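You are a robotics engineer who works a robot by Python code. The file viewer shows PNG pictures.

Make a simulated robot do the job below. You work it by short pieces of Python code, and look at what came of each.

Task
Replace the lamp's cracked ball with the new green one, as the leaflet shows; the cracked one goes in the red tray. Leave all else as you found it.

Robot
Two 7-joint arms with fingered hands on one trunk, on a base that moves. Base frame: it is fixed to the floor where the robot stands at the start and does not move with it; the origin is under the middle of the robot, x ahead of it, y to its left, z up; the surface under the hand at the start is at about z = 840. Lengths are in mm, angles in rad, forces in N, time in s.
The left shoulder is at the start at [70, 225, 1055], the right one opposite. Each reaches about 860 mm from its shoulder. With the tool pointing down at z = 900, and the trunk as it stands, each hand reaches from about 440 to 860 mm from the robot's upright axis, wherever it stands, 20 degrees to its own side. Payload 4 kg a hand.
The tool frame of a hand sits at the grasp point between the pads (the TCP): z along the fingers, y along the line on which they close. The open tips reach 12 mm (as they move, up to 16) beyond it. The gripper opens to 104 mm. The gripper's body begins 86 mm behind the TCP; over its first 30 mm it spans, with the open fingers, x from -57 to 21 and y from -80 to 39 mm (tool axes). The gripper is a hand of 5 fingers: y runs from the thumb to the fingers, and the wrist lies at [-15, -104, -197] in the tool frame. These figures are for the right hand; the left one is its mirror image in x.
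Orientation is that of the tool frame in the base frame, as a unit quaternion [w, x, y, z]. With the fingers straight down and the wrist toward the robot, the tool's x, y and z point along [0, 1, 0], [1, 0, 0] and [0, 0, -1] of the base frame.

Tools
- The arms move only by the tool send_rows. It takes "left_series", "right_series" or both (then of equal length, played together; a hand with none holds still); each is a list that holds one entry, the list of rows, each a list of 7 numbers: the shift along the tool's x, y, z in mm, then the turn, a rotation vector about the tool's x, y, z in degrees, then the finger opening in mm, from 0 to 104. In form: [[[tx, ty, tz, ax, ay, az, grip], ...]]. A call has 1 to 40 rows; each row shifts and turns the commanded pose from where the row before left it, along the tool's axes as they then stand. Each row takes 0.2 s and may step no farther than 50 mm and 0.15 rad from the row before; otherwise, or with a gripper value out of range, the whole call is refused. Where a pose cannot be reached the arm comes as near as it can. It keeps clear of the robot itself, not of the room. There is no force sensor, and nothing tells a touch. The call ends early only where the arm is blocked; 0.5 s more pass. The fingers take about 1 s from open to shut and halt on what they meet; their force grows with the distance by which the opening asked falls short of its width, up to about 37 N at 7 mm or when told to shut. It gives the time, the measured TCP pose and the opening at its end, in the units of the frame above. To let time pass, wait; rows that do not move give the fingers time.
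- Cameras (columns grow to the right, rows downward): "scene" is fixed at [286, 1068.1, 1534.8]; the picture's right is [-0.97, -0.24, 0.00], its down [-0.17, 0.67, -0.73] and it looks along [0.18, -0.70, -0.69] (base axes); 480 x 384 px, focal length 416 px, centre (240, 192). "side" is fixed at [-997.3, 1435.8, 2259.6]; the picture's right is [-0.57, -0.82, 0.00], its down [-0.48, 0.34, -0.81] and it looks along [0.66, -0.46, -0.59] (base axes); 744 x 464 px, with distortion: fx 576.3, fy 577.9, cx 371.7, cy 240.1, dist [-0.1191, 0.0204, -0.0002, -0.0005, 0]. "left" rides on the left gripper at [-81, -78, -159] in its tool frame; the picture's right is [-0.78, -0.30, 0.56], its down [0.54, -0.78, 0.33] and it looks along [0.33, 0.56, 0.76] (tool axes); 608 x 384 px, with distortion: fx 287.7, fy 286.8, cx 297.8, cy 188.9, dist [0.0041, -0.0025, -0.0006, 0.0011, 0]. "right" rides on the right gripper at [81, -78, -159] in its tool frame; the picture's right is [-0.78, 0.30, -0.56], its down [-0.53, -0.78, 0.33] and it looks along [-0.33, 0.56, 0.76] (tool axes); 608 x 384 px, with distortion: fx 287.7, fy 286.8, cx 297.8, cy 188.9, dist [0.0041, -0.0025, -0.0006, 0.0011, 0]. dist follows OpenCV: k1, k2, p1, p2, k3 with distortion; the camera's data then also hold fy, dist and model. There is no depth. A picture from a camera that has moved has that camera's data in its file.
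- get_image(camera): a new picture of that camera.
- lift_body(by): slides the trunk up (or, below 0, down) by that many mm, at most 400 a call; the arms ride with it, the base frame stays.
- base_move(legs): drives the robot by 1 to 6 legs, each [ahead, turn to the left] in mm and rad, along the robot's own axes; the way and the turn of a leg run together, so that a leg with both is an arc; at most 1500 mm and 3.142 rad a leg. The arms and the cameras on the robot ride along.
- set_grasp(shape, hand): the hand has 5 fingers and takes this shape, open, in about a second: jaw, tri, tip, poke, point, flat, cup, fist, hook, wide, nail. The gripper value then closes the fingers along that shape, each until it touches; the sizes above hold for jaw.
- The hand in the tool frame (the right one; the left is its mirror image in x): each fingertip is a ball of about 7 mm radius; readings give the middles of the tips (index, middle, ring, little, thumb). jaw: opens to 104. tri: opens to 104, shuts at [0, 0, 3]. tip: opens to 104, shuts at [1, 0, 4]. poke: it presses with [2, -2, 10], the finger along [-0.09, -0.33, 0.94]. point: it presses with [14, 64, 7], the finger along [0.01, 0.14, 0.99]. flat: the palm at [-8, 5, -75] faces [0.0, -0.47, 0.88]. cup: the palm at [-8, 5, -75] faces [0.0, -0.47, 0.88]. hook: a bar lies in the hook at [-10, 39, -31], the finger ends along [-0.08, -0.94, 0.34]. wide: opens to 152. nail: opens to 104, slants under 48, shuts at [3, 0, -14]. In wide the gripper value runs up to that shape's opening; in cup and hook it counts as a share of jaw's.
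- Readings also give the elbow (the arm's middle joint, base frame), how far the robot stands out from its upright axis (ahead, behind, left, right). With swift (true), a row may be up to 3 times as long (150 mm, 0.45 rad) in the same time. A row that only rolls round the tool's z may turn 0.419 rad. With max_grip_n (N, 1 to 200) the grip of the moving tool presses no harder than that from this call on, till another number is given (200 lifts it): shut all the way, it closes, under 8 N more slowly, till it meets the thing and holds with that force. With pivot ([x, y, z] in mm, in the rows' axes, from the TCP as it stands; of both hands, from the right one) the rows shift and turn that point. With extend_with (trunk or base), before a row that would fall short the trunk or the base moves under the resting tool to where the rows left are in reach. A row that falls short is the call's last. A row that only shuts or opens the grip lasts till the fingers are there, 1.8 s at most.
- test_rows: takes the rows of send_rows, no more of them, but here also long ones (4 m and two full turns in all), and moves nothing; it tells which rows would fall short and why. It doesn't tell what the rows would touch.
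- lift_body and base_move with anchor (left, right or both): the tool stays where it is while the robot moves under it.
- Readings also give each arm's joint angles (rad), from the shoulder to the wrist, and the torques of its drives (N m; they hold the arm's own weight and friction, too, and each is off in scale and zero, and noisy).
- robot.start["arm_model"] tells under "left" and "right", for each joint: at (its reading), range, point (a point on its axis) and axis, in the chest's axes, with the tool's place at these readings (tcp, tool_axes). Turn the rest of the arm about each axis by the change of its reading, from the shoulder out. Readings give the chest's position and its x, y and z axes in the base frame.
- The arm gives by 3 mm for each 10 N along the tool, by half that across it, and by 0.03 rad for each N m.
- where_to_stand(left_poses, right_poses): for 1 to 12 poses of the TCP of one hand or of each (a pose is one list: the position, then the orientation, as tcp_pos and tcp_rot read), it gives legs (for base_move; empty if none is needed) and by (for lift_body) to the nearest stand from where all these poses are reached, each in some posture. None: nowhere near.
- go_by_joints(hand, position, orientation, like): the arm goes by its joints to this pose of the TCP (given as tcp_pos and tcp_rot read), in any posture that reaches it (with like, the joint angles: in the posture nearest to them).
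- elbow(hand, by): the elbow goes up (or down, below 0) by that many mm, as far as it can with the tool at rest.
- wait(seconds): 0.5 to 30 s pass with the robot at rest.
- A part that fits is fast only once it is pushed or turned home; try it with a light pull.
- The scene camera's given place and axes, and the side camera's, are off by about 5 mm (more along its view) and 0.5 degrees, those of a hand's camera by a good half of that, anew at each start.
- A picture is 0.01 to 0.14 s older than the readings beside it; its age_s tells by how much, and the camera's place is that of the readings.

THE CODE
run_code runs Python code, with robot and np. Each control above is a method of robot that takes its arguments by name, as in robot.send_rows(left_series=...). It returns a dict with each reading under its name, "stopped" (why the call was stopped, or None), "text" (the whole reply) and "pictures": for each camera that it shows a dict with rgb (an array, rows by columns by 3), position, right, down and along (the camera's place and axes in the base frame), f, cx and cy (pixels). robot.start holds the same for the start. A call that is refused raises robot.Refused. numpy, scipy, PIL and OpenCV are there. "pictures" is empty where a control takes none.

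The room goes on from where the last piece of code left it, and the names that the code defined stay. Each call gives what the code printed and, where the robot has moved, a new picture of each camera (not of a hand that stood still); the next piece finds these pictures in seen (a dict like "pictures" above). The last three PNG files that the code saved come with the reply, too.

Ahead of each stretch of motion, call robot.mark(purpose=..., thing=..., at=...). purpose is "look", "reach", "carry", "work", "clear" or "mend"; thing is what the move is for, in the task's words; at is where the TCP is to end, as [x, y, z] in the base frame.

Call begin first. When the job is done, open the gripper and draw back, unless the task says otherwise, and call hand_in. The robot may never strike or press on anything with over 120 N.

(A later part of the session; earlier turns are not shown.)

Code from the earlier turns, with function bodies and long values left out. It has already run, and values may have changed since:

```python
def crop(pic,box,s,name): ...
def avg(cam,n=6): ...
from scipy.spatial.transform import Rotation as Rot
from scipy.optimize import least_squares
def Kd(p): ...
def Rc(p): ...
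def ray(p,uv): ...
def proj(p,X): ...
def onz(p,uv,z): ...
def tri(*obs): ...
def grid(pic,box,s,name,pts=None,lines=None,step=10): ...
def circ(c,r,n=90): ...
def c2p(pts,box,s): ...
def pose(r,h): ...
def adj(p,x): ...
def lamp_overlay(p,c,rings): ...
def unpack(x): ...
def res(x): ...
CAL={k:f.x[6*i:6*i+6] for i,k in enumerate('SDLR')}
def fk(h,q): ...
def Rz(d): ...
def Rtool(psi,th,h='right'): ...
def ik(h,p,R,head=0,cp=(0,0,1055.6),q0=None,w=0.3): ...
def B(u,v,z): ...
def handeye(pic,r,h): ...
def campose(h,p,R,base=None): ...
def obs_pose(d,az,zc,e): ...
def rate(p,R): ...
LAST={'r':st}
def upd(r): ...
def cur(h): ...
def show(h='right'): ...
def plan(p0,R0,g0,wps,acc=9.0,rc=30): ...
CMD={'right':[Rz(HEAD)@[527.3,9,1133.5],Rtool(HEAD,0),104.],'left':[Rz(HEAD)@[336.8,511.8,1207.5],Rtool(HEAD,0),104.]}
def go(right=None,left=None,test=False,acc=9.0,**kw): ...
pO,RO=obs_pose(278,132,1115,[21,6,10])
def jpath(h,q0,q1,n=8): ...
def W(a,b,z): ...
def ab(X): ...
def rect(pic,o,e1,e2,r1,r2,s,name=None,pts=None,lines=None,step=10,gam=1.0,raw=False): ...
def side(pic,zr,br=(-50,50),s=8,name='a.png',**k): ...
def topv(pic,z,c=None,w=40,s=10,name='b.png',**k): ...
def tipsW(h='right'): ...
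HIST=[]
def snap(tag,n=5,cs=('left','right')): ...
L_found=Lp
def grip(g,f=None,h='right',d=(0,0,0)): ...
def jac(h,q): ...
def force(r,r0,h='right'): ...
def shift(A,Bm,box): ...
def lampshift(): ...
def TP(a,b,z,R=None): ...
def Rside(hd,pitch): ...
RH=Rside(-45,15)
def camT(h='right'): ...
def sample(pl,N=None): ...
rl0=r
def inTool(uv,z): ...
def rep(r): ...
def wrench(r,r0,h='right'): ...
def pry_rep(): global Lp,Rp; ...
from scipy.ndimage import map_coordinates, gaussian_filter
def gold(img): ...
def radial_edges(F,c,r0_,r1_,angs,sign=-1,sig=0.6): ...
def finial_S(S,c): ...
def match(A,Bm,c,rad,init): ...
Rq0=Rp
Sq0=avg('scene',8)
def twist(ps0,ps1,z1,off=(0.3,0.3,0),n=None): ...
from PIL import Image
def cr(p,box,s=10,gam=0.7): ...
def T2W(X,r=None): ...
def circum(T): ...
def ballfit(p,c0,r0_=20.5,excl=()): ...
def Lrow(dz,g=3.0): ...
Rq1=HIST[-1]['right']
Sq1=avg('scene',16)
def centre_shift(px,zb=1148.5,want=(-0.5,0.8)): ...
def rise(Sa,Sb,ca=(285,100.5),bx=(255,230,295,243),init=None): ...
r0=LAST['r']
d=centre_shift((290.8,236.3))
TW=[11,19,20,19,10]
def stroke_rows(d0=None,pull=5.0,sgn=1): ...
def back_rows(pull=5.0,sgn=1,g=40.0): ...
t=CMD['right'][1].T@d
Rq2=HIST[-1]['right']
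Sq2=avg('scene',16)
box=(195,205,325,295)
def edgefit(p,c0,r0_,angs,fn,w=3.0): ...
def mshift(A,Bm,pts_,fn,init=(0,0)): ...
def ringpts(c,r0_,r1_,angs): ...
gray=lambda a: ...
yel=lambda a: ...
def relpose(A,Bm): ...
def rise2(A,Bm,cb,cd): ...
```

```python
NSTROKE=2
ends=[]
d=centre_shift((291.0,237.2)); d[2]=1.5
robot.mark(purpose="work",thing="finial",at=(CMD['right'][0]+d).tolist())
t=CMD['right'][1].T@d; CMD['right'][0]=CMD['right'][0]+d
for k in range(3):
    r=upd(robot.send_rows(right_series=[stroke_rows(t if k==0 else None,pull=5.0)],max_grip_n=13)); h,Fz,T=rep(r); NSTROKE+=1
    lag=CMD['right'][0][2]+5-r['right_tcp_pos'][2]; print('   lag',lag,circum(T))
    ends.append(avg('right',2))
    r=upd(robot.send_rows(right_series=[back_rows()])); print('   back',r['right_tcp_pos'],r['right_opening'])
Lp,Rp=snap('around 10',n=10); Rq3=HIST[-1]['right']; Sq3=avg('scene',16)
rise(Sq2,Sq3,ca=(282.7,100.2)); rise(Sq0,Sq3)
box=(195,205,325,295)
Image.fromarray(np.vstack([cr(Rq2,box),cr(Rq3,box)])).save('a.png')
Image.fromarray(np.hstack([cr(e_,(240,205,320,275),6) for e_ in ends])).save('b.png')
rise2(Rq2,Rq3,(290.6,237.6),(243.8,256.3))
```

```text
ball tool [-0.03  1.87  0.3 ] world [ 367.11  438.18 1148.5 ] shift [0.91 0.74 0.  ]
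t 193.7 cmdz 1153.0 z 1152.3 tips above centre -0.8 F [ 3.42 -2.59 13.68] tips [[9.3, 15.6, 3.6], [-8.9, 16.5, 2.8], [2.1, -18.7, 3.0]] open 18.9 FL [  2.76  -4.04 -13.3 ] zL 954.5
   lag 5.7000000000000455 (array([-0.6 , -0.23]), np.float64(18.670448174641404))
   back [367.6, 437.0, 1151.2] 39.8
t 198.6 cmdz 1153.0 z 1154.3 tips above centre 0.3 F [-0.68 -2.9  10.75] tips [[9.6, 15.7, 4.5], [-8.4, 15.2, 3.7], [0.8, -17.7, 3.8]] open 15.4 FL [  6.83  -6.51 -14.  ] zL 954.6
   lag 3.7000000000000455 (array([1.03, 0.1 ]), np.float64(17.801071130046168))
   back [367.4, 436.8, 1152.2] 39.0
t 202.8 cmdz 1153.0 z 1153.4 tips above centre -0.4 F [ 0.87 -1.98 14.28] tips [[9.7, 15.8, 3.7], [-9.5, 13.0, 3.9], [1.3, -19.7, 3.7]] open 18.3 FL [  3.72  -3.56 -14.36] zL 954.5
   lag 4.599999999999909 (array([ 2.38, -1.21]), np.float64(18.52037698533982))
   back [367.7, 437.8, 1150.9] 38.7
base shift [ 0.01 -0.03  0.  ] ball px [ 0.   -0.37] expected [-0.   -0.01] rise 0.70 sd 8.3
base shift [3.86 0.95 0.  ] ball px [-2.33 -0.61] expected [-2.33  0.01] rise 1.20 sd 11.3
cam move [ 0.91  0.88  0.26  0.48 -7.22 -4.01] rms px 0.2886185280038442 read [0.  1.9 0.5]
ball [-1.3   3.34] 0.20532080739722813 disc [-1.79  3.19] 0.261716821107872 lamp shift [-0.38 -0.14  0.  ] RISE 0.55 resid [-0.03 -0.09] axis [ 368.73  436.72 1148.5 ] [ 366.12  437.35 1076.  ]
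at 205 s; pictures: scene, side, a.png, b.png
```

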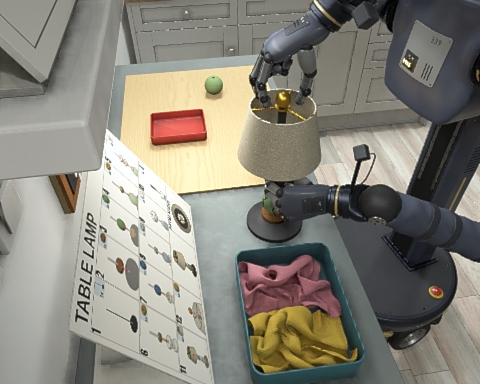

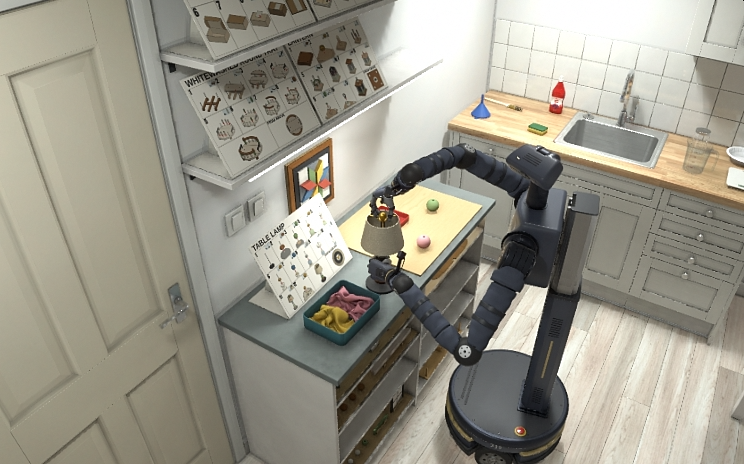

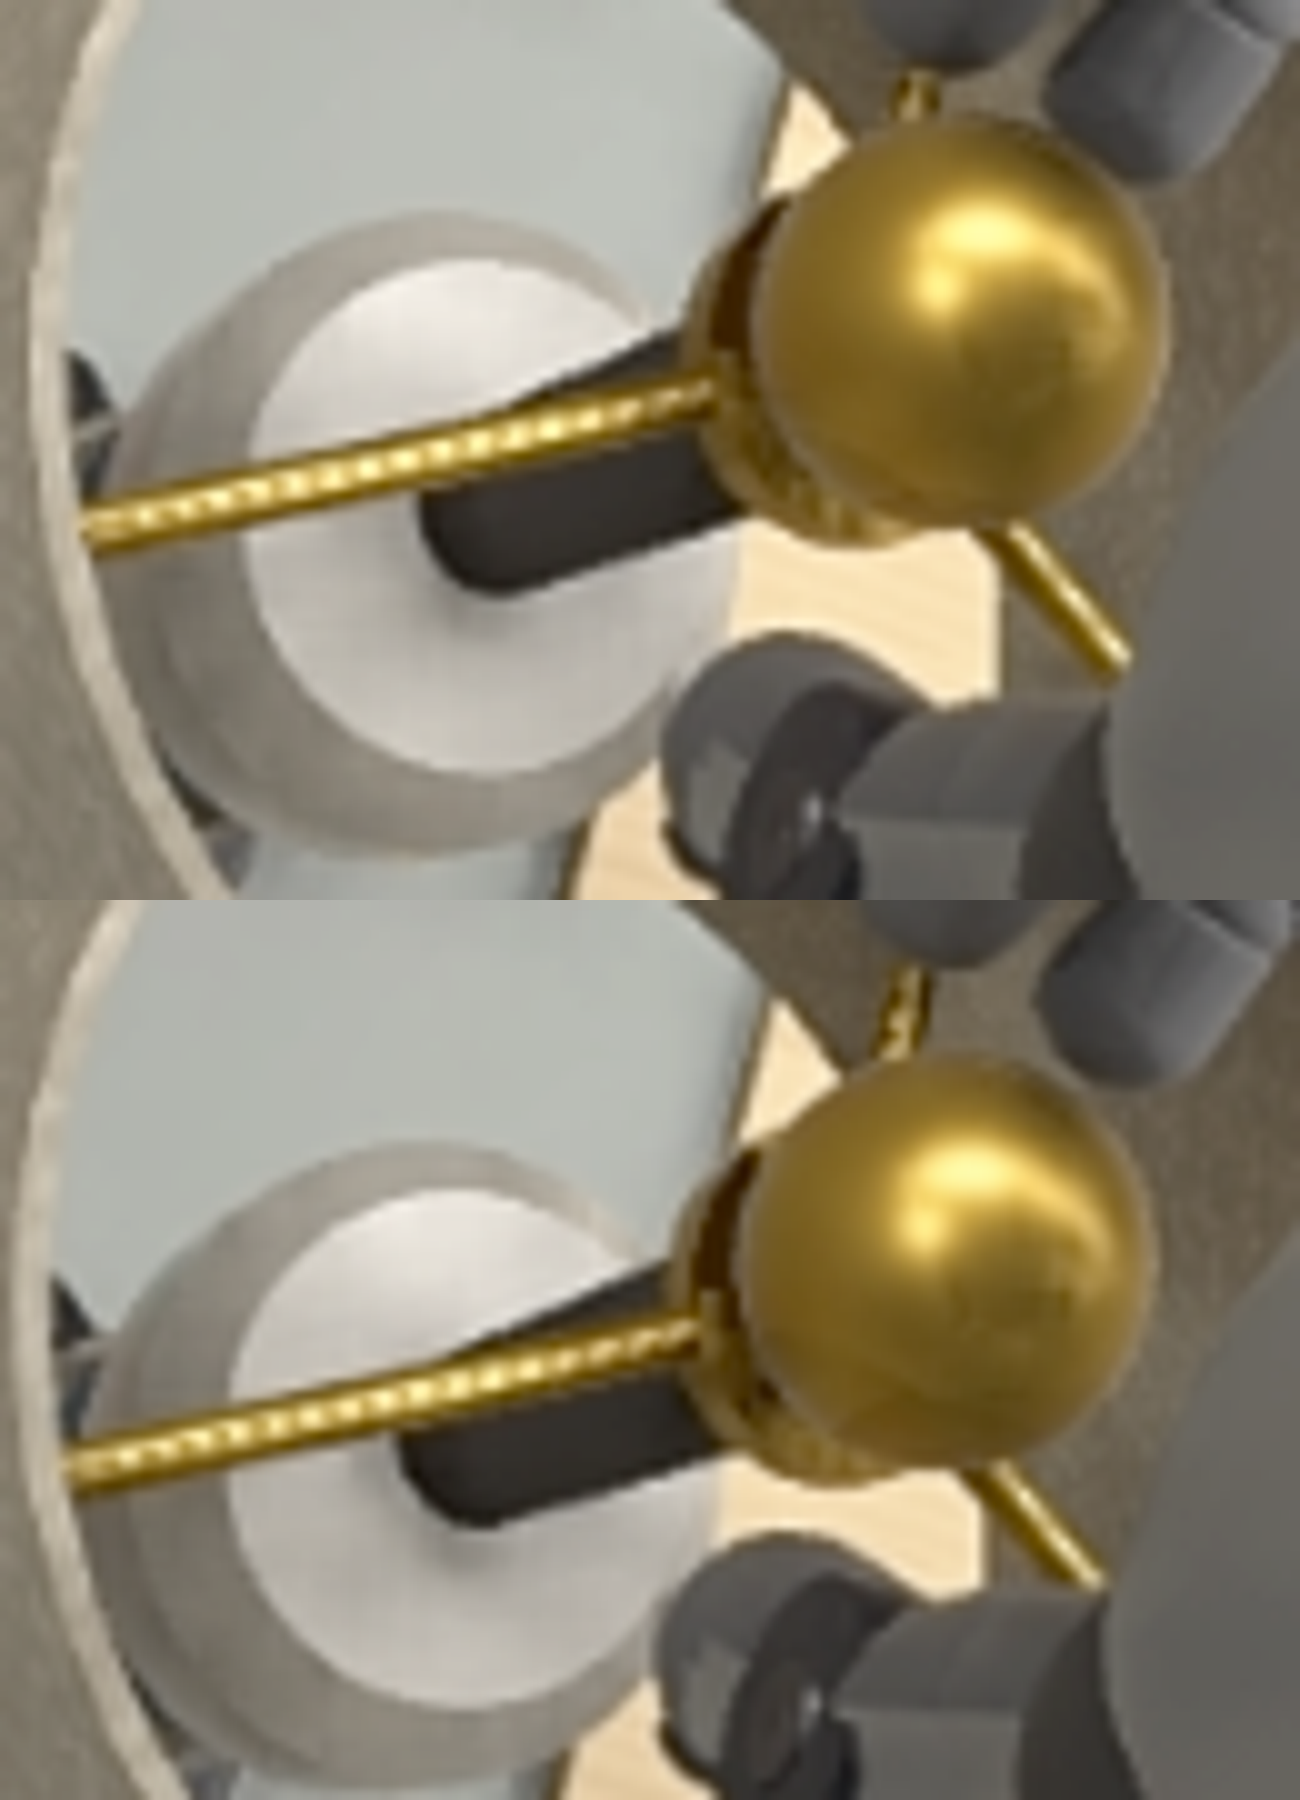

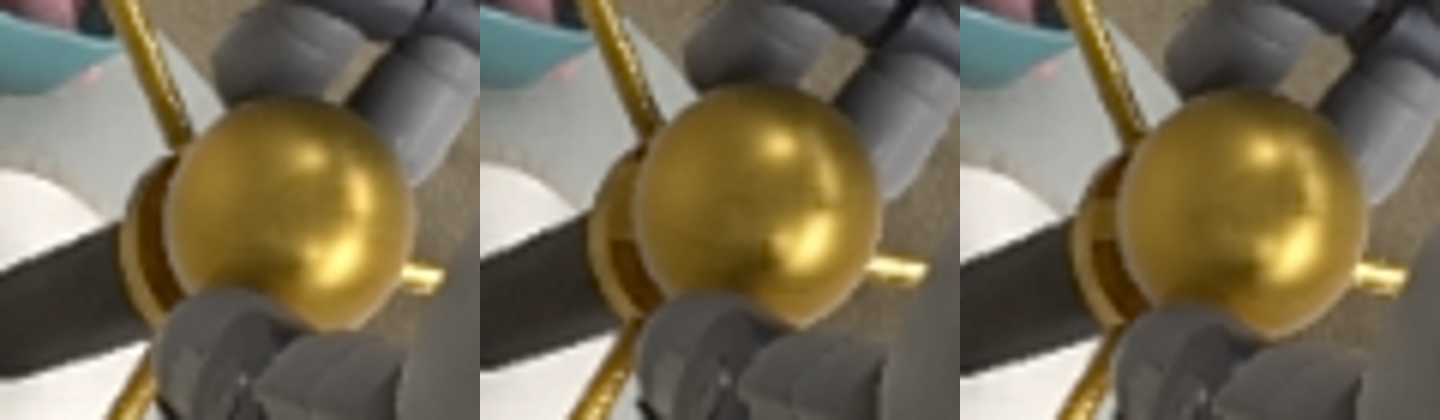

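```python
d=centre_shift((289.6,240.9),zb=1150.0); d[2]=0.5
robot.mark(purpose="work",thing="finial",at=(CMD['right'][0]+d).tolist())
t=CMD['right'][1].T@d; CMD['right'][0]=CMD['right'][0]+d
ends=[ends[-1]]; ATEND=False
def do_strokes(n,t=None):
    global NSTROKE,ATEND,r
    for k in range(n):
        rows=(back_rows(g=38.0) if ATEND else [])+stroke_rows(t if k==0 else None,pull=5.0)
        r=upd(robot.send_rows(right_series=[rows],max_grip_n=13)); NSTROKE+=1; ATEND=True
        F=force(r,r0)[2]; lag=CMD['right'][0][2]+5-r['right_tcp_pos'][2]; T=np.array(r['right_fingertips'])[[0,1,4]]
        e_=avg('right',2); ends.append(e_)
        sb,_=mshift(ends[0],e_,ringpts((287.5,241.0),18,24,np.r_[-50:30:2,170:215:2]),yel); sd_,_=mshift(ends[0],e_,ringpts((242.5,258),22,29,np.r_[-170:-70:2,60:170:2]),gray)
        print(NSTROKE,'t',r['time'],'F %.1f lag %.1f'%(F,lag),circum(T),'ball',sb,'disc',sd_,'gap px %.2f'%((sb-1.34*sd_)@[0.94,-0.35]))
        if r.get('stopped') or (F<8.5 and lag<3.4): print('maybe free'); break
do_strokes(4,t)
Image.fromarray(np.hstack([cr(e_,(245,205,315,275),4) for e_ in ends[-5:]])).save('b.png')
```

```text
ball tool [-0.27 -0.7   0.9 ] world [ 367.1   437.36 1150.  ] shift [-1.51 -0.17  0.  ]
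6 t 207.2 F 14.4 lag 5.1 (array([-0.25, -0.77]), np.float64(18.689288244686452)) ball [1.82 0.22] disc [1.22 0.18] gap px 0.19
7 t 211.3 F 13.7 lag 5.6 (array([-0.64, -0.94]), np.float64(18.667839806561258)) ball [2.85 0.34] disc [2.04 0.03] gap px -0.00
8 t 215.4 F 14.1 lag 5.6 (array([0.69, 0.62]), np.float64(18.618778476326074)) ball [ 2.4  -1.44] disc [ 1.46 -0.45] gap px 0.71
9 t 219.4 F 13.7 lag 5.2 (array([1.12, 0.67]), np.float64(18.815086489621034)) ball [ 1.82 -1.91] disc [ 0.94 -1.26] gap px 0.60
at 219 s; pictures: scene, right, side, b.png
```

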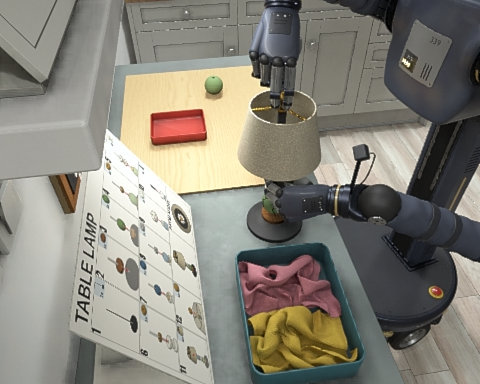

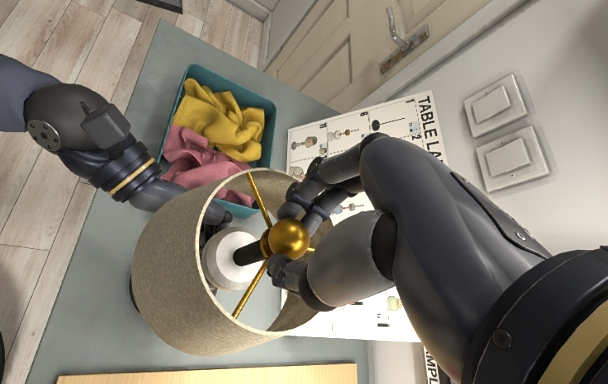

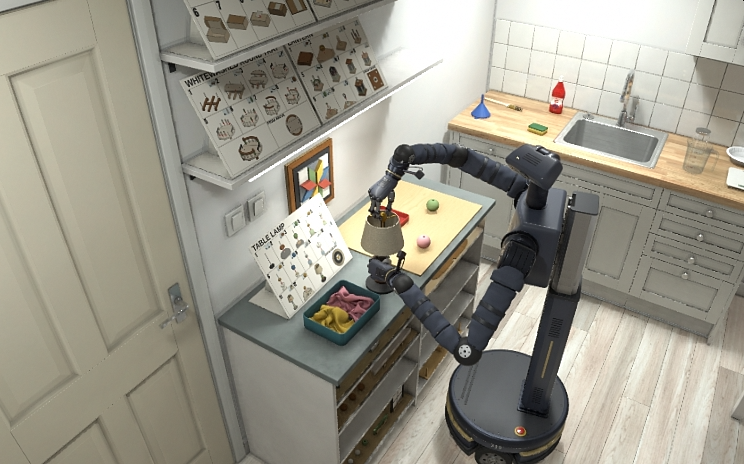

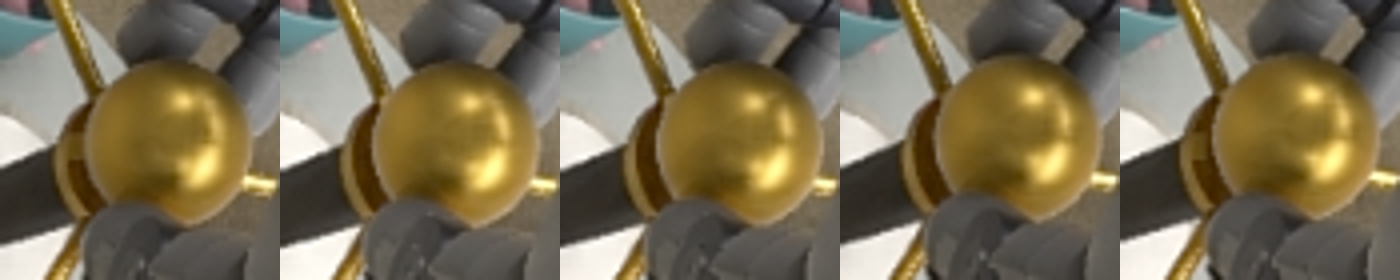

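```python
robot.mark(purpose="work",thing="finial",at=(CMD['right'][0]+[0,0,5]).tolist())
do_strokes(4)
Image.fromarray(np.hstack([cr(e_,(245,205,315,275),4) for e_ in ends[-5:]])).save('b.png')
```

```text
10 t 223.5 F 13.3 lag 6.2 (array([ 1.43, -0.17]), np.float64(18.53405009535893)) ball [ 1.57 -1.19] disc [ 0.58 -0.98] gap px 0.71
11 t 227.5 F 11.6 lag 4.5 (array([ 0.84, -0.35]), np.float64(18.34589506550274)) ball [ 1.2 -0.6] disc [0.4  0.19] gap px 0.92
12 t 231.5 F 17.1 lag 6.2 (array([ 1.74, -0.16]), np.float64(17.852485582769287)) ball [ 2.5  -1.99] disc [ 0.88 -1.06] gap px 1.45
13 t 235.5 F 14.2 lag 5.6 (array([0.12, 0.47]), np.float64(18.490495746979075)) ball [ 3.07 -1.79] disc [ 1.76 -0.42] gap px 1.09
at 236 s; pictures: scene, side, b.png
```

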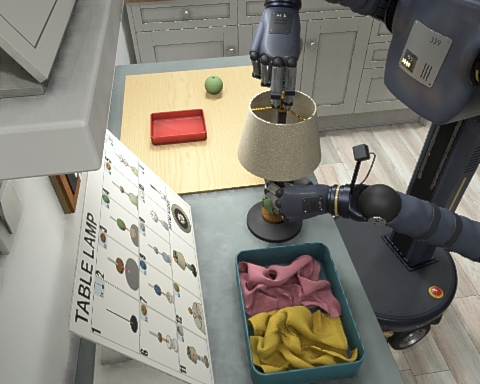

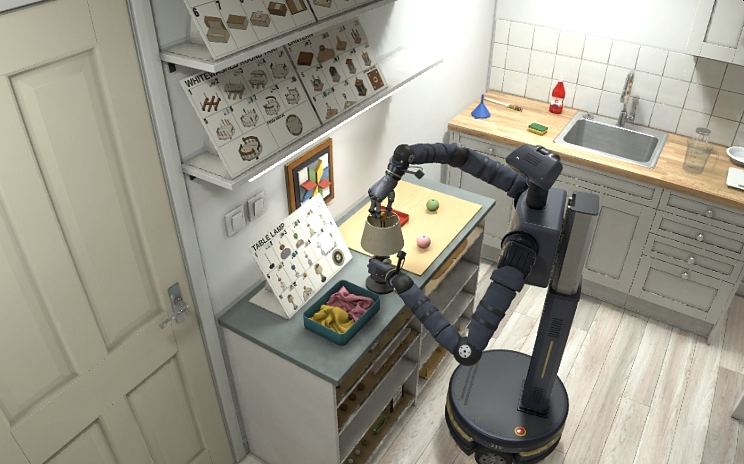

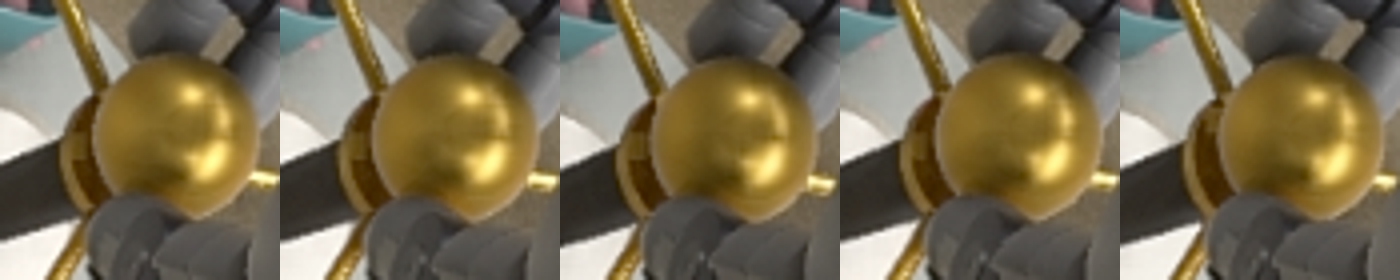

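```python
def cyc(pull=5.0,rise_=0.22,g=36.0,sgn=1):
    rows=[[0,0,pull-rise_,0,0,0,g]]+[[0,0,0,0,0,sgn*a_,g] for a_ in (15,23.5,23.5,17)]+[[0,0,0.1,0,0,0,0.0],[0,0,-0.1,0,0,0,0.0]]
    for a_,f_ in zip(TW,(0.1,0.3,0.3,0.2,0.1)): rows.append([0,0,-pull*f_,0,0,-sgn*a_,0.0])
    return rows
def check_end():
    F=force(r,r0)[2]; lag=CMD['right'][0][2]+5-r['right_tcp_pos'][2]; T=np.array(r['right_fingertips'])[[0,1,4]]
    e_=avg('right',1); ends.append(e_)
    sb,_=mshift(ends[0],e_,ringpts((287.5,241.0),18,24,np.r_[-50:30:2,170:215:2]),yel,init=(2,-1)); sd_,_=mshift(ends[0],e_,ringpts((242.5,258),22,29,np.r_[-170:-70:2,60:170:2]),gray)
    print(NSTROKE,'turns %.2f'%((110+79*NSTROKE)/360),'t',r['time'],'F %.1f lag %.1f'%(F,lag),'z',r['right_tcp_pos'][2],circum(T),'ball',sb,'disc',sd_,'gap px %.2f'%((sb-1.34*sd_)@[0.94,-0.35]))
    return bool(r.get('stopped')) or (F<8.5 and lag<3.6)
def sets(ns,up0=0.0):
    global r,NSTROKE
    for j,n in enumerate(ns):
        rows=[]
        for i in range(n):
            u_=0.22+(up0 if i==0 and j==0 else 0); rows+=cyc(rise_=u_); CMD['right'][0][2]+=u_
        r=upd(robot.send_rows(right_series=[rows])); NSTROKE+=n
        if check_end(): print('maybe free'); break
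robot.mark(purpose="work",thing="finial",at=(CMD['right'][0]+[0,0,7]).tolist())
sets([3,3],up0=0.8)
Image.fromarray(np.hstack([cr(e_,(245,205,315,275),6) for e_ in ends[-3:]])).save('b.png')
```

```text
16 turns 3.82 t 247.2 F 3.8 lag 3.4 z 1156.6 (array([-0.15, -0.02]), np.float64(18.77691401504819)) ball [ 4.09 -1.67] disc [0.34 1.24] gap px 4.59
maybe free
at 247 s; pictures: scene, right, side, b.png
```

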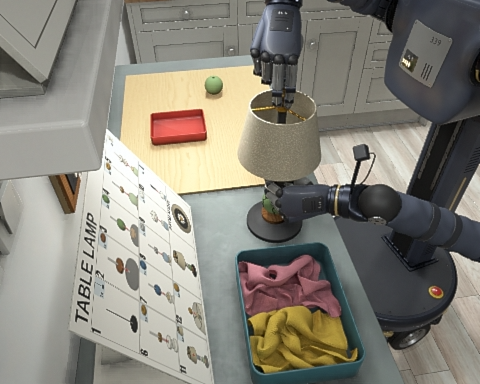

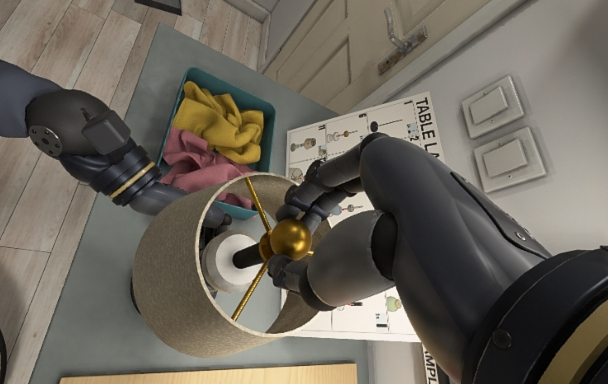

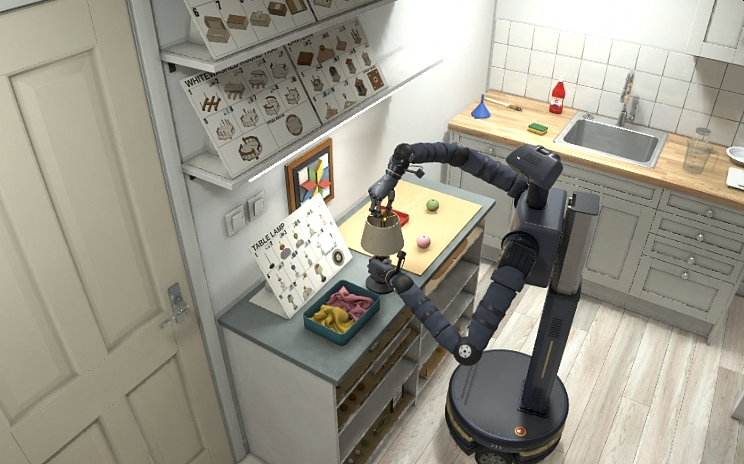

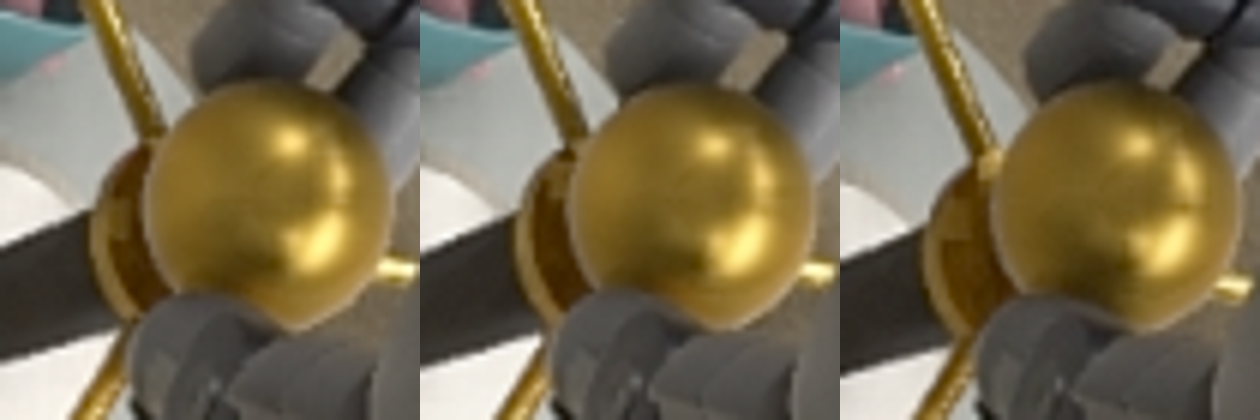

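```python
CMD['right'][0][2]+=5; CMD['right'][1]=Rtool(95,0); CMD['right'][2]=0.0
FREE=dict(cmd=CMD['right'][0].copy(),meas=np.array(LAST['r']['right_tcp_pos']),pic=ends[-1]); print(FREE['cmd'],FREE['meas'],CMD['left'][0])
robot.mark(purpose="carry",thing="finial",at=(CMD['right'][0]+[0,0,30]).tolist())
rowsR=[[0,0,-float(dz),0,0,0,0.0] for dz in (3,5,8,8,6)]
rowsL=[Lrow(6,3.0),Lrow(5,3.0),Lrow(2,64.0),Lrow(0.1,64.0),Lrow(0.1,64.0)]
r=upd(robot.send_rows(right_series=[rowsR],left_series=[rowsL]))
CMD['right'][0][2]+=30; CMD['left'][2]=64.0
print(r['right_tcp_pos'],r['right_opening'],r['left_tcp_pos'],r['left_opening'],r['left_fingertips'])
Lp,Rp=snap('finial off',n=6); Sx=avg('scene',8)
Image.fromarray(cr(HIST[-1]['right'],(205,195,335,295))).save('a.png')
Image.fromarray(cr(Sx,(245,55,325,135),12)).save('b.png')
Sc=adj(Sx,CAL['S']); Dc=adj(avg('side',3),CAL['D'])
def uvz(X): X=np.array(X,float); return np.array([(X-B(0,0,0))@(B(1,0,0)-B(0,0,0)),(X-B(0,0,0))@(B(0,1,0)-B(0,0,0)),X[2]])
```

```text
[ 366.06  438.23 1159.96] [ 366.1  437.6 1156.6] [385.06 424.81 945.47]
[364.0, 438.4, 1168.4] 16.5 [381.0, 430.4, 960.2] 64.0 [[0.4, 38.0, 3.3], [9.1, -4.3, -46.3], [25.2, -8.2, -53.2], [35.3, -8.0, -63.6], [-1.0, -41.6, 3.2]]
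at 249 s; pictures: scene, right, left, side, a.png, b.png
```

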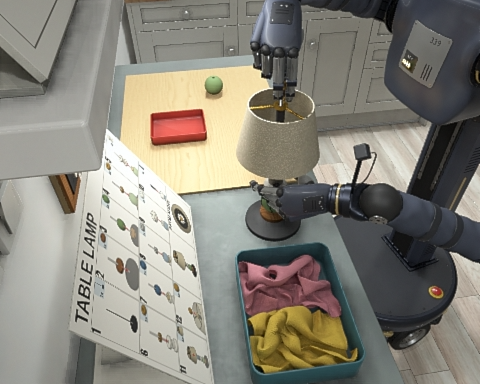

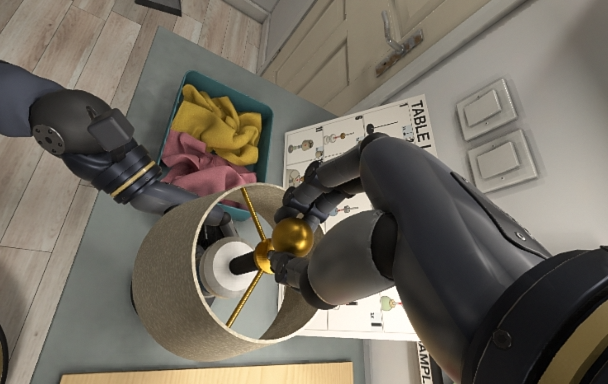

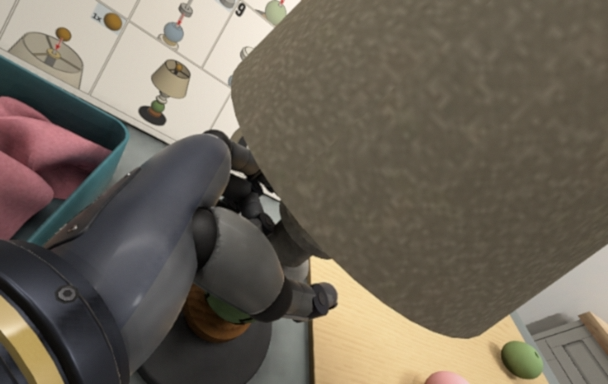

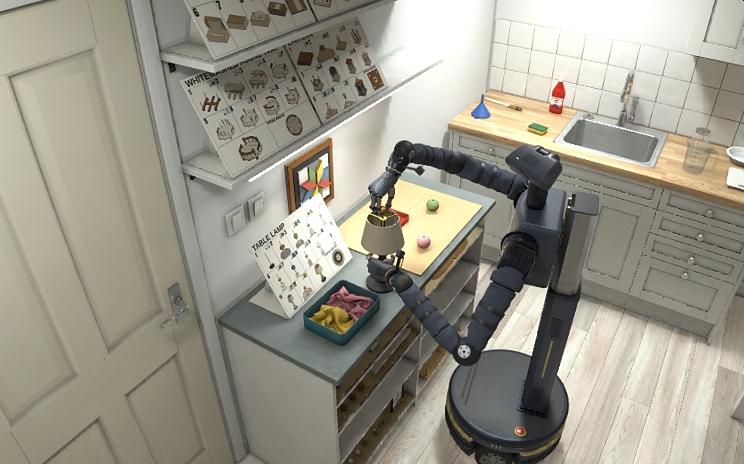

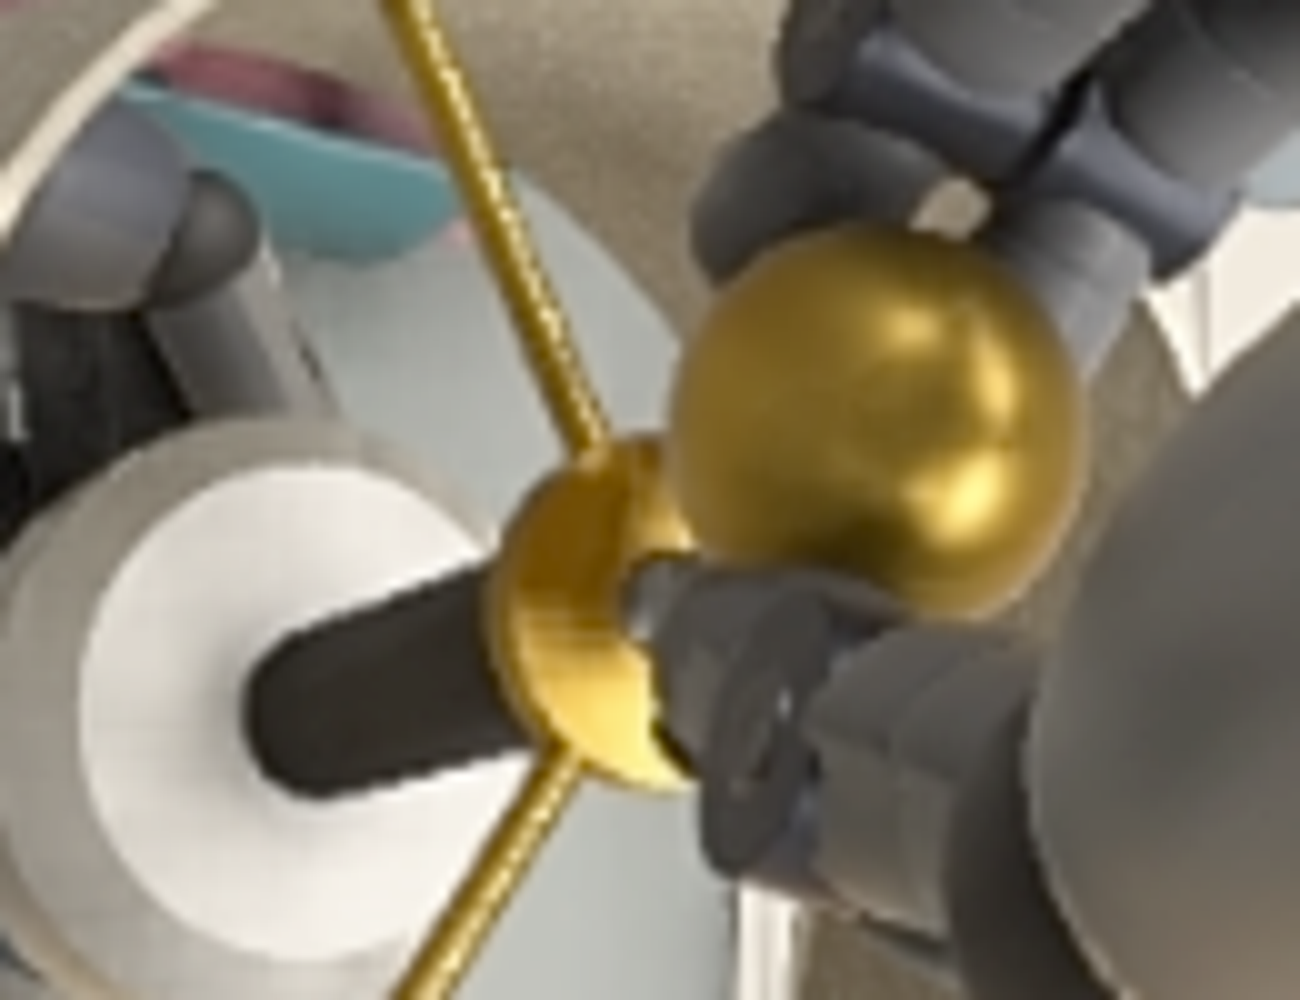

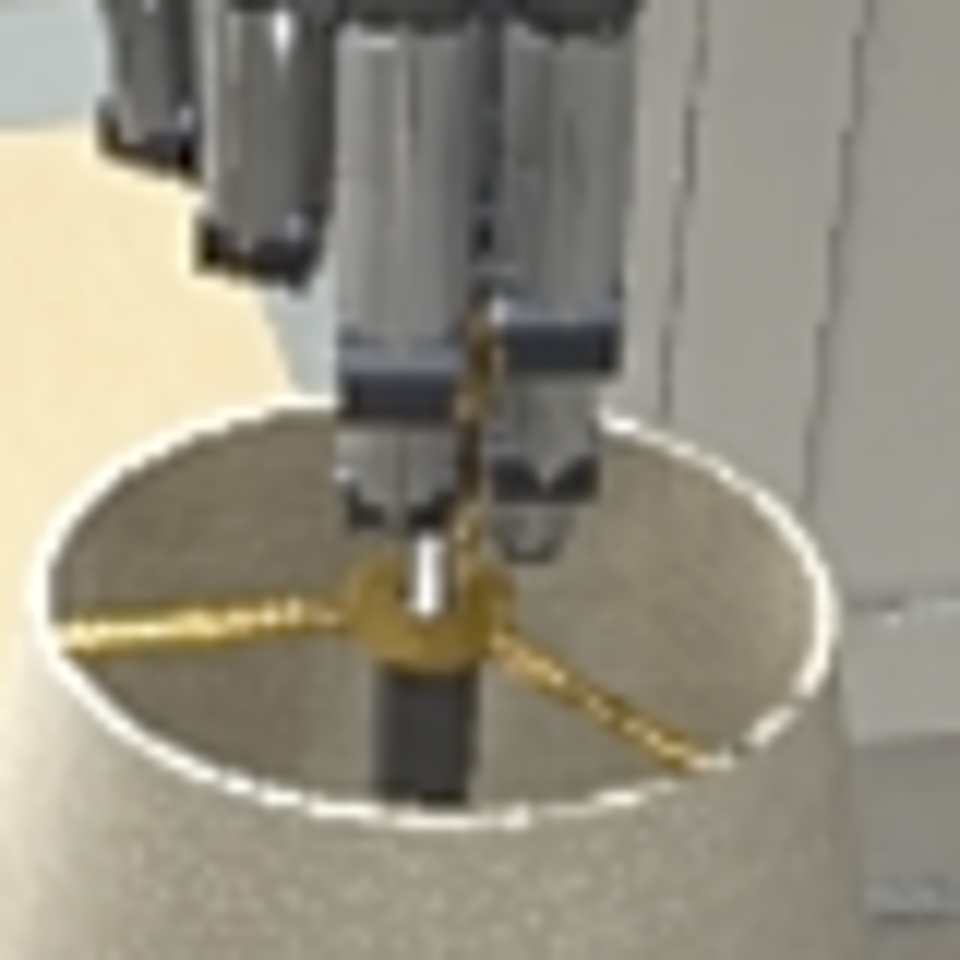

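```python
print(r['text']); print(force(r,r0),force(r,rl0,'left'))
print(shift(Sq3,Sx,(255,230,295,243)),shift(Sq3,Sx,(238,150,326,182)))
print(robot.test_rows(right_series=[[[0,0,0,0,0,0,0]]])['text'])
Image.fromarray(np.hstack([cr(Sq3,(232,80,332,250),7,0.9),cr(Sx,(232,80,332,250),7,0.9)])).save('a.png')
```

```text
time: 248.9
left_tcp_pos: [381.0, 430.4, 960.2]
left_tcp_rot: [0.563, 0.303, 0.734, -0.228]
left_opening: 64.0
left_shape: tip
left_fingertips: [[0.4, 38.0, 3.3], [9.1, -4.3, -46.3], [25.2, -8.2, -53.2], [35.3, -8.0, -63.6], [-1.0, -41.6, 3.2]]
left_joint angles: [0.284, 0.702, -0.291, 1.97, 1.187, -0.623, 1.047]
left_joint torques: [9.69, 4.63, 1.46, 5.66, 0.31, -0.06, 0.05]
left_elbow: [-119.8, 446.3, 893.6]
right_tcp_pos: [364.0, 438.4, 1168.4]
right_tcp_rot: [0.001, -0.038, 0.999, -0.001]
right_opening: 16.5
right_shape: tri
right_fingertips: [[8.7, 15.4, 4.4], [-7.8, 15.1, 4.0], [-25.2, -3.2, -66.3], [-38.7, -5.8, -71.6], [0.4, -15.8, 2.4]]
right_joint angles: [1.817, -0.024, -1.154, 1.096, -1.62, 1.405, -3.007]
right_joint torques: [18.11, 2.18, 6.13, 0.27, -0.02, -0.65, 0.22]
right_elbow: [429.1, 60.8, 1225.9]
right hand out of reach, approached as far as the arm can: row 3 (row 3: joint 7 at its end (1 is at the shoulder); short by 6.0 mm and 0.0 rad)
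left joints allow a turn about the tool's z of: [0.175, -2.443]
right joints allow a turn about the tool's z of: [1.396, 0.0]
trunk travel left (down, up): [-630.0, 310.0]
robot x, y, heading: [2.3, 0.4, 0.616]
stands out: [616.0, 270.0, 514.0, 308.0]
chest position: [-1.2, 1.5, 1135.5]
chest axes: [[0.8176, 0.5758, 0.0004], [-0.5758, 0.8176, -0.0015], [-0.0012, 0.001, 1.0]]
[ 2.14 -3.65  5.3 ] [-2.12 -3.83 -1.34]
[-1.31 -1.69  0.98] [-1.34 -1.93  0.94]
every row is in reach
right fingertips at the last pose, as now bent (base frame): [[357.0, 450.0, 1164.0], [374.0, 451.0, 1165.0], [392.0, 435.0, 1234.0], [404.0, 435.0, 1239.0], [368.0, 422.0, 1166.0]]
at 249 s; pictures: scene, side, a.png
```

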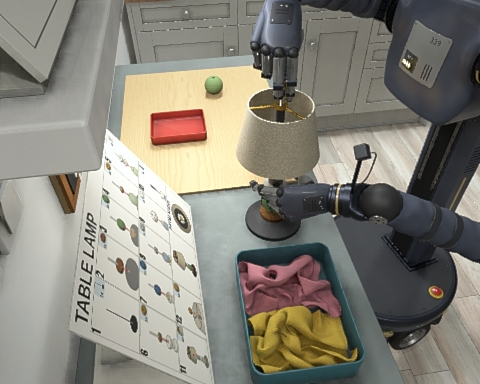

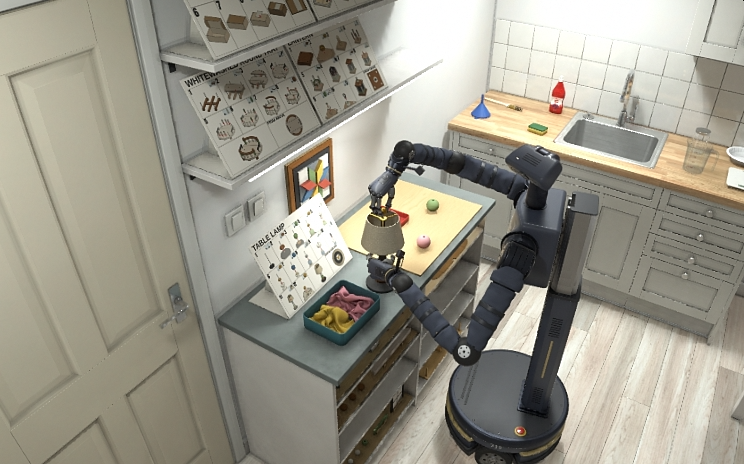

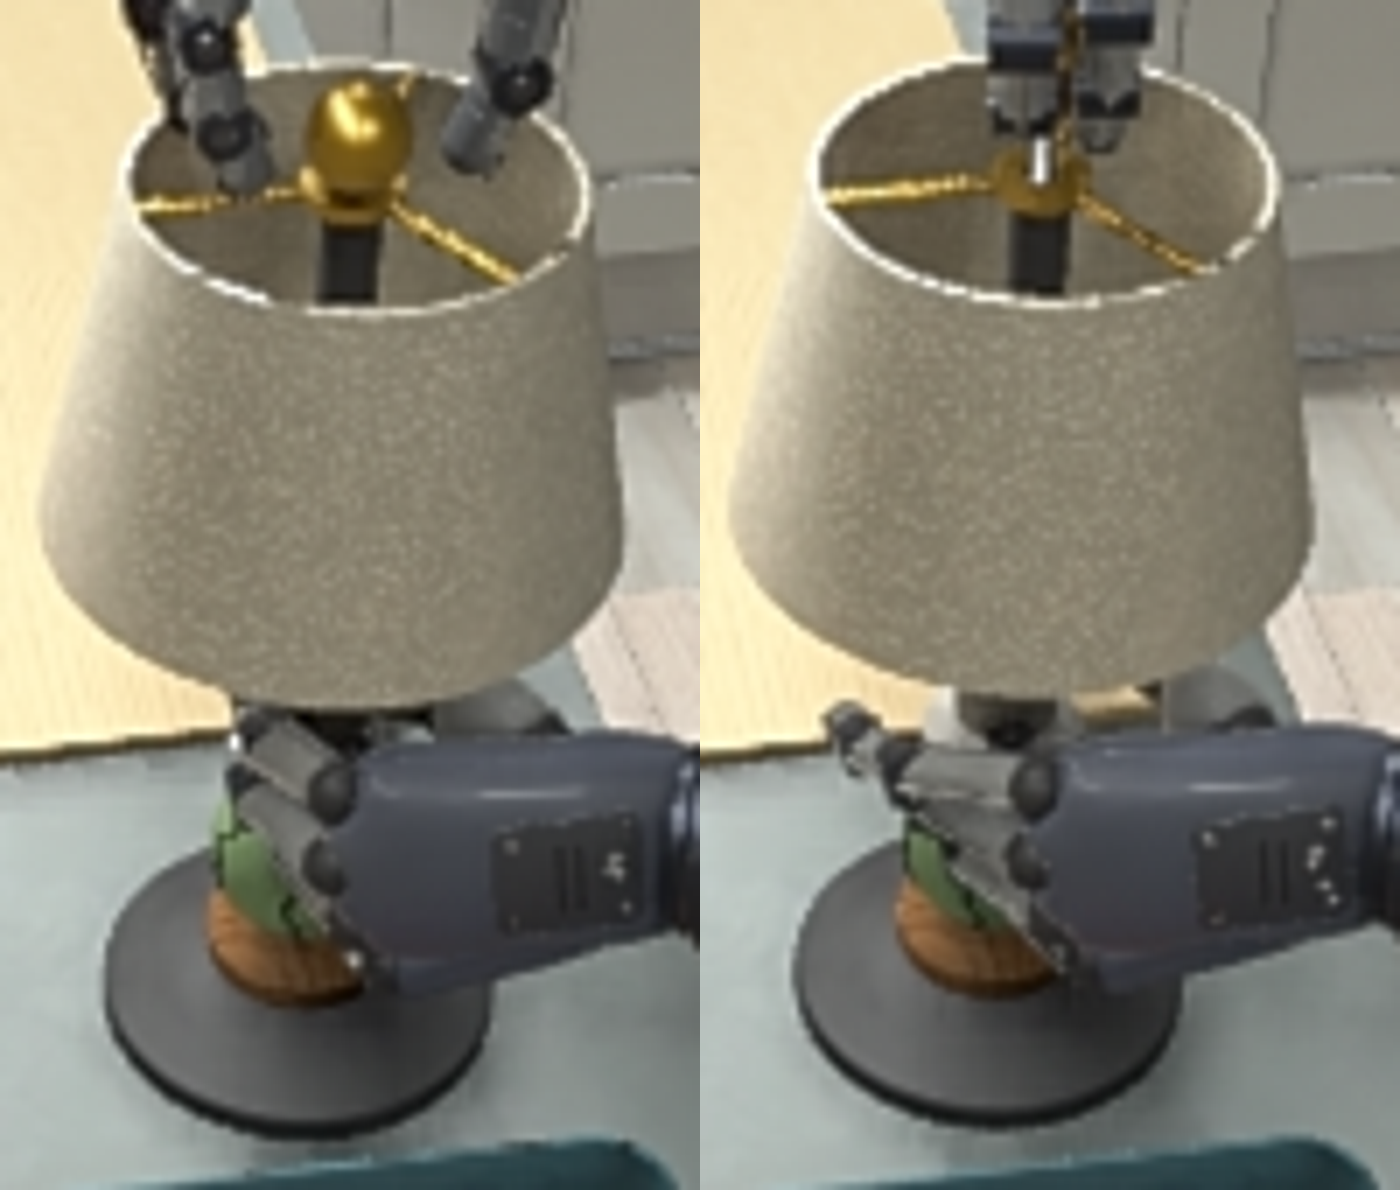

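```python
CMD['right'][0]=np.array([366.3,437.0,1169.5]); CMD['left'][0][2]-=0.2
def upd(r):
    LAST['r']=r; LAST['short']=[k for k in r if 'out of reach' in k]
    if r.get('stopped'): print('STOPPED',r['stopped'])
    for k in LAST['short']: print('SHORT',k,r[k])
    return r
for a_,b_ in (((85,122),(232,183)),((101,168),(232,189))):
    X,e_=tri((Sc,a_),(Dc,b_)); print(X,uvz(X),e_)
print('lamp',uvz([370.5,433.5,846]),'pink',uvz([459,163,875]),'green',uvz([649.6,-47.4,875]),'tray',uvz([601,199,877]),uvz([729,254,877]))
for uv in ((151,114),(204,110),(207,134),(152,140)): print('tray rim',uvz(np.ravel(onz(Sc,np.array(uv,float),877))))
for uv in ((191,206),(213,383),(107,130)): print('leaflet',uvz(np.ravel(onz(Sc,np.array(uv,float),840))))
print(tri((Sc,(107,130)),(Dc,(320,195))),uvz(tri((Sc,(107,130)),(Dc,(320,195)))[0]))
p,R=cur('right')
for uv in [(248,198),(258,228),(248,290),(233,318)]:
    X=T2W(inTool(uv,p[2]-1133.5)); print(uv,X,np.degrees(np.arctan2(X[1]-433.5,X[0]-370.5)))
print('hub',T2W(inTool((205+67,195+60),p[2]-1135.6)),'ball in tool',[inTool((292.8,237.0),z) for z in(-2,0,2)])
Lo=L_found; print(Lo['position'],Lo['along'])
for nm,X in dict(a=B(40,35,850),b=B(40,110,850),c=B(40,185,850),d=B(85,300,850),e=B(120,200,850),f=B(300,60,850),g=B(380,60,850),tray=B(264,297,850)).items(): print(nm,X,np.ravel(proj(Lo,X)),np.ravel(proj(Sc,X)))
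Image.fromarray(Lo['rgb']).resize((1216,768),Image.LANCZOS).save('a.png')
```

```text
[ 359.92  963.97 1454.07] [-604.74  301.23 1454.07] [array([0.36, 0.94]), array([ 0.  , -0.12])]
[ 356.85  967.31 1437.9 ] [-609.   299.7 1437.9] [array([0.47, 2.6 ]), array([ 0.09, -0.31])]
lamp [-111.56  106.23  846.  ] pink [172.    83.41 875.  ] green [439.56 177.93 875.  ] tray [193.62 228.23 877.  ] [192.32 367.48 877.  ]
tray rim [302.53 368.57 877.  ]
tray rim [299.22 219.43 877.  ]
tray rim [182.89 222.04 877.  ]
tray rim [179.25 365.95 877.  ]
leaflet [-39.91 282.68 840.  ]
leaflet [-444.89  274.76  840.  ]
leaflet [298.07 497.46 840.  ]
(array([ 670.94,  515.58, 1097.41]), [array([-1.03, -3.46]), array([-0.29,  1.6 ])]) [ -71.27  414.92 1097.41]
(248, 198) [ 332.43  464.8  1133.38] 140.574730135123
(258, 228) [ 351.11  448.66 1133.45] 141.97084490122097
(248, 290) [ 365.9   405.64 1133.57] -99.37414005912723
(233, 318) [ 364.99  385.63 1133.6 ] -96.5639974433471
hub [ 370.22  435.94 1135.62] ball in tool [array([-0.11,  1.54, -2.  ]), array([-1.1 ,  2.54,  0.  ]), array([-2.1 ,  3.55,  2.  ])]
[ 178.23  645.21 1112.54] [ 0.36 -0.93 -0.1 ]
a [363.28 266.13 850.  ] [162.91 140.62] [287.93 169.36]
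b [432.43 295.08 850.  ] [170.5   92.46] [258.37 172.47]
c [501.58 324.03 850.  ] [178.19  43.73] [228.34 175.64]
d [624.98 326.93 850.  ] [203.02 -11.88] [180.44 168.64]
e [546.29 256.06 850.  ] [202.5   57.13] [218.51 155.97]
f [486.69  36.06 850.  ] [225.35 146.95] [258.84 113.03]
g [517.57 -37.7  850.  ] [235.82 150.85] [254.04  98.74]
tray [691.31 160.73 850.  ] [236.63  42.72] [178.32 127.51]
at 249 s; pictures: a.png
```

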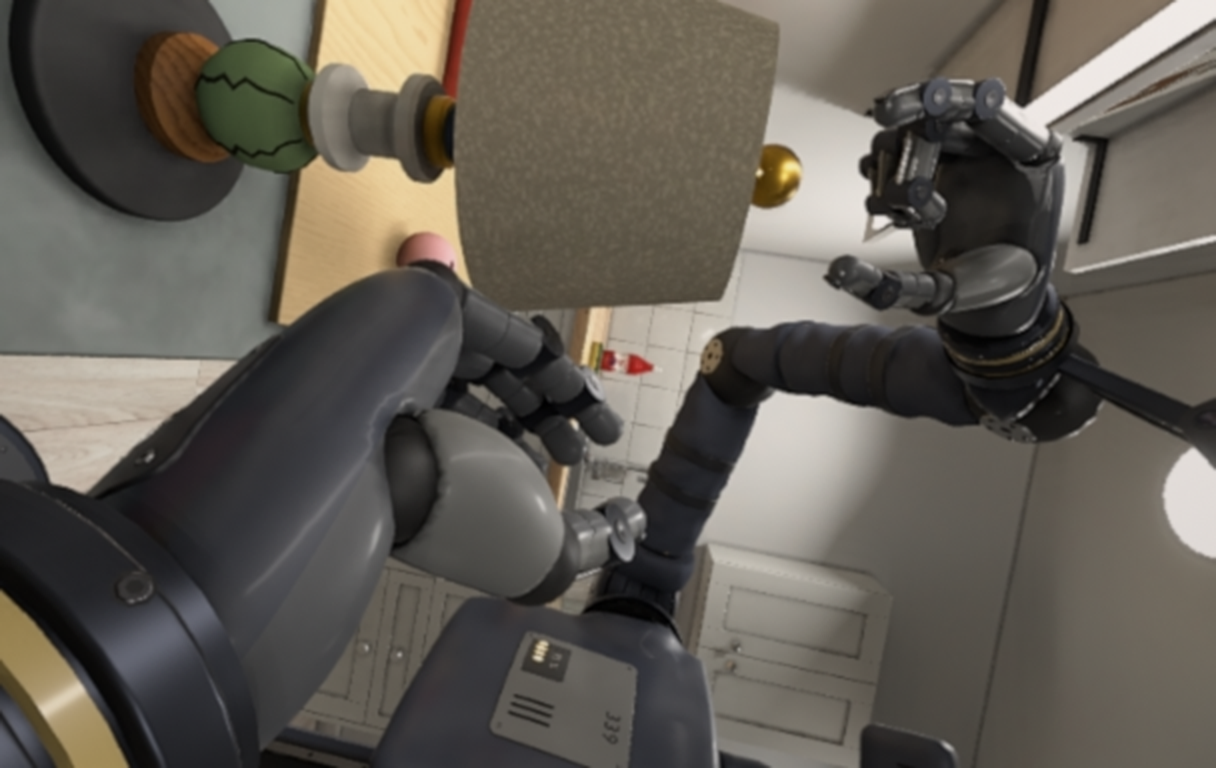

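```python
ROD=np.array([370.5,434.5,0.])
SPOT={'finial':B(50,330,0),'sleeve':B(122,335,0),'disc':B(34,235,0),'collar':B(94,240,0),'blue':B(32,135,0),'ring6':B(92,150,0),'spool':B(32,38,0),'shade':B(320,92,0)}
R42=Rtool(42,0); pf=SPOT['finial']
wR=[dict(p=[366.3,437,1196],R=Rtool(90,0),v=25,rc=12),dict(p=[520,400,1192],R=Rtool(66,0),rc=60),dict(p=pf+[0,0,1010],R=R42,rc=60),dict(p=pf+[0,0,880])]
pb=CMD['left'][0]-112*RH[:,2]
wL=[dict(p=pb,g=64,v=30,rc=25),dict(p=pO,R=RO,g=20)]
go(right=wR,left=wL,test=True)
```

```text
18 every row is in reach
left fingertips at the last pose, as now bent (base frame): [[250.0, 441.0, 1085.0], [206.0, 487.0, 1074.0], [195.0, 486.0, 1060.0], [187.0, 490.0, 1048.0], [183.0, 460.0, 1123.0]]
right fingertips at the last pose, as now bent (base frame): [[643.0, 383.0, 874.0], [653.0, 369.0, 875.0], [652.0, 345.0, 944.0], [659.0, 336.0, 949.0], [627.0, 357.0, 876.0]]
at 249 s; pictures: scene, side
```

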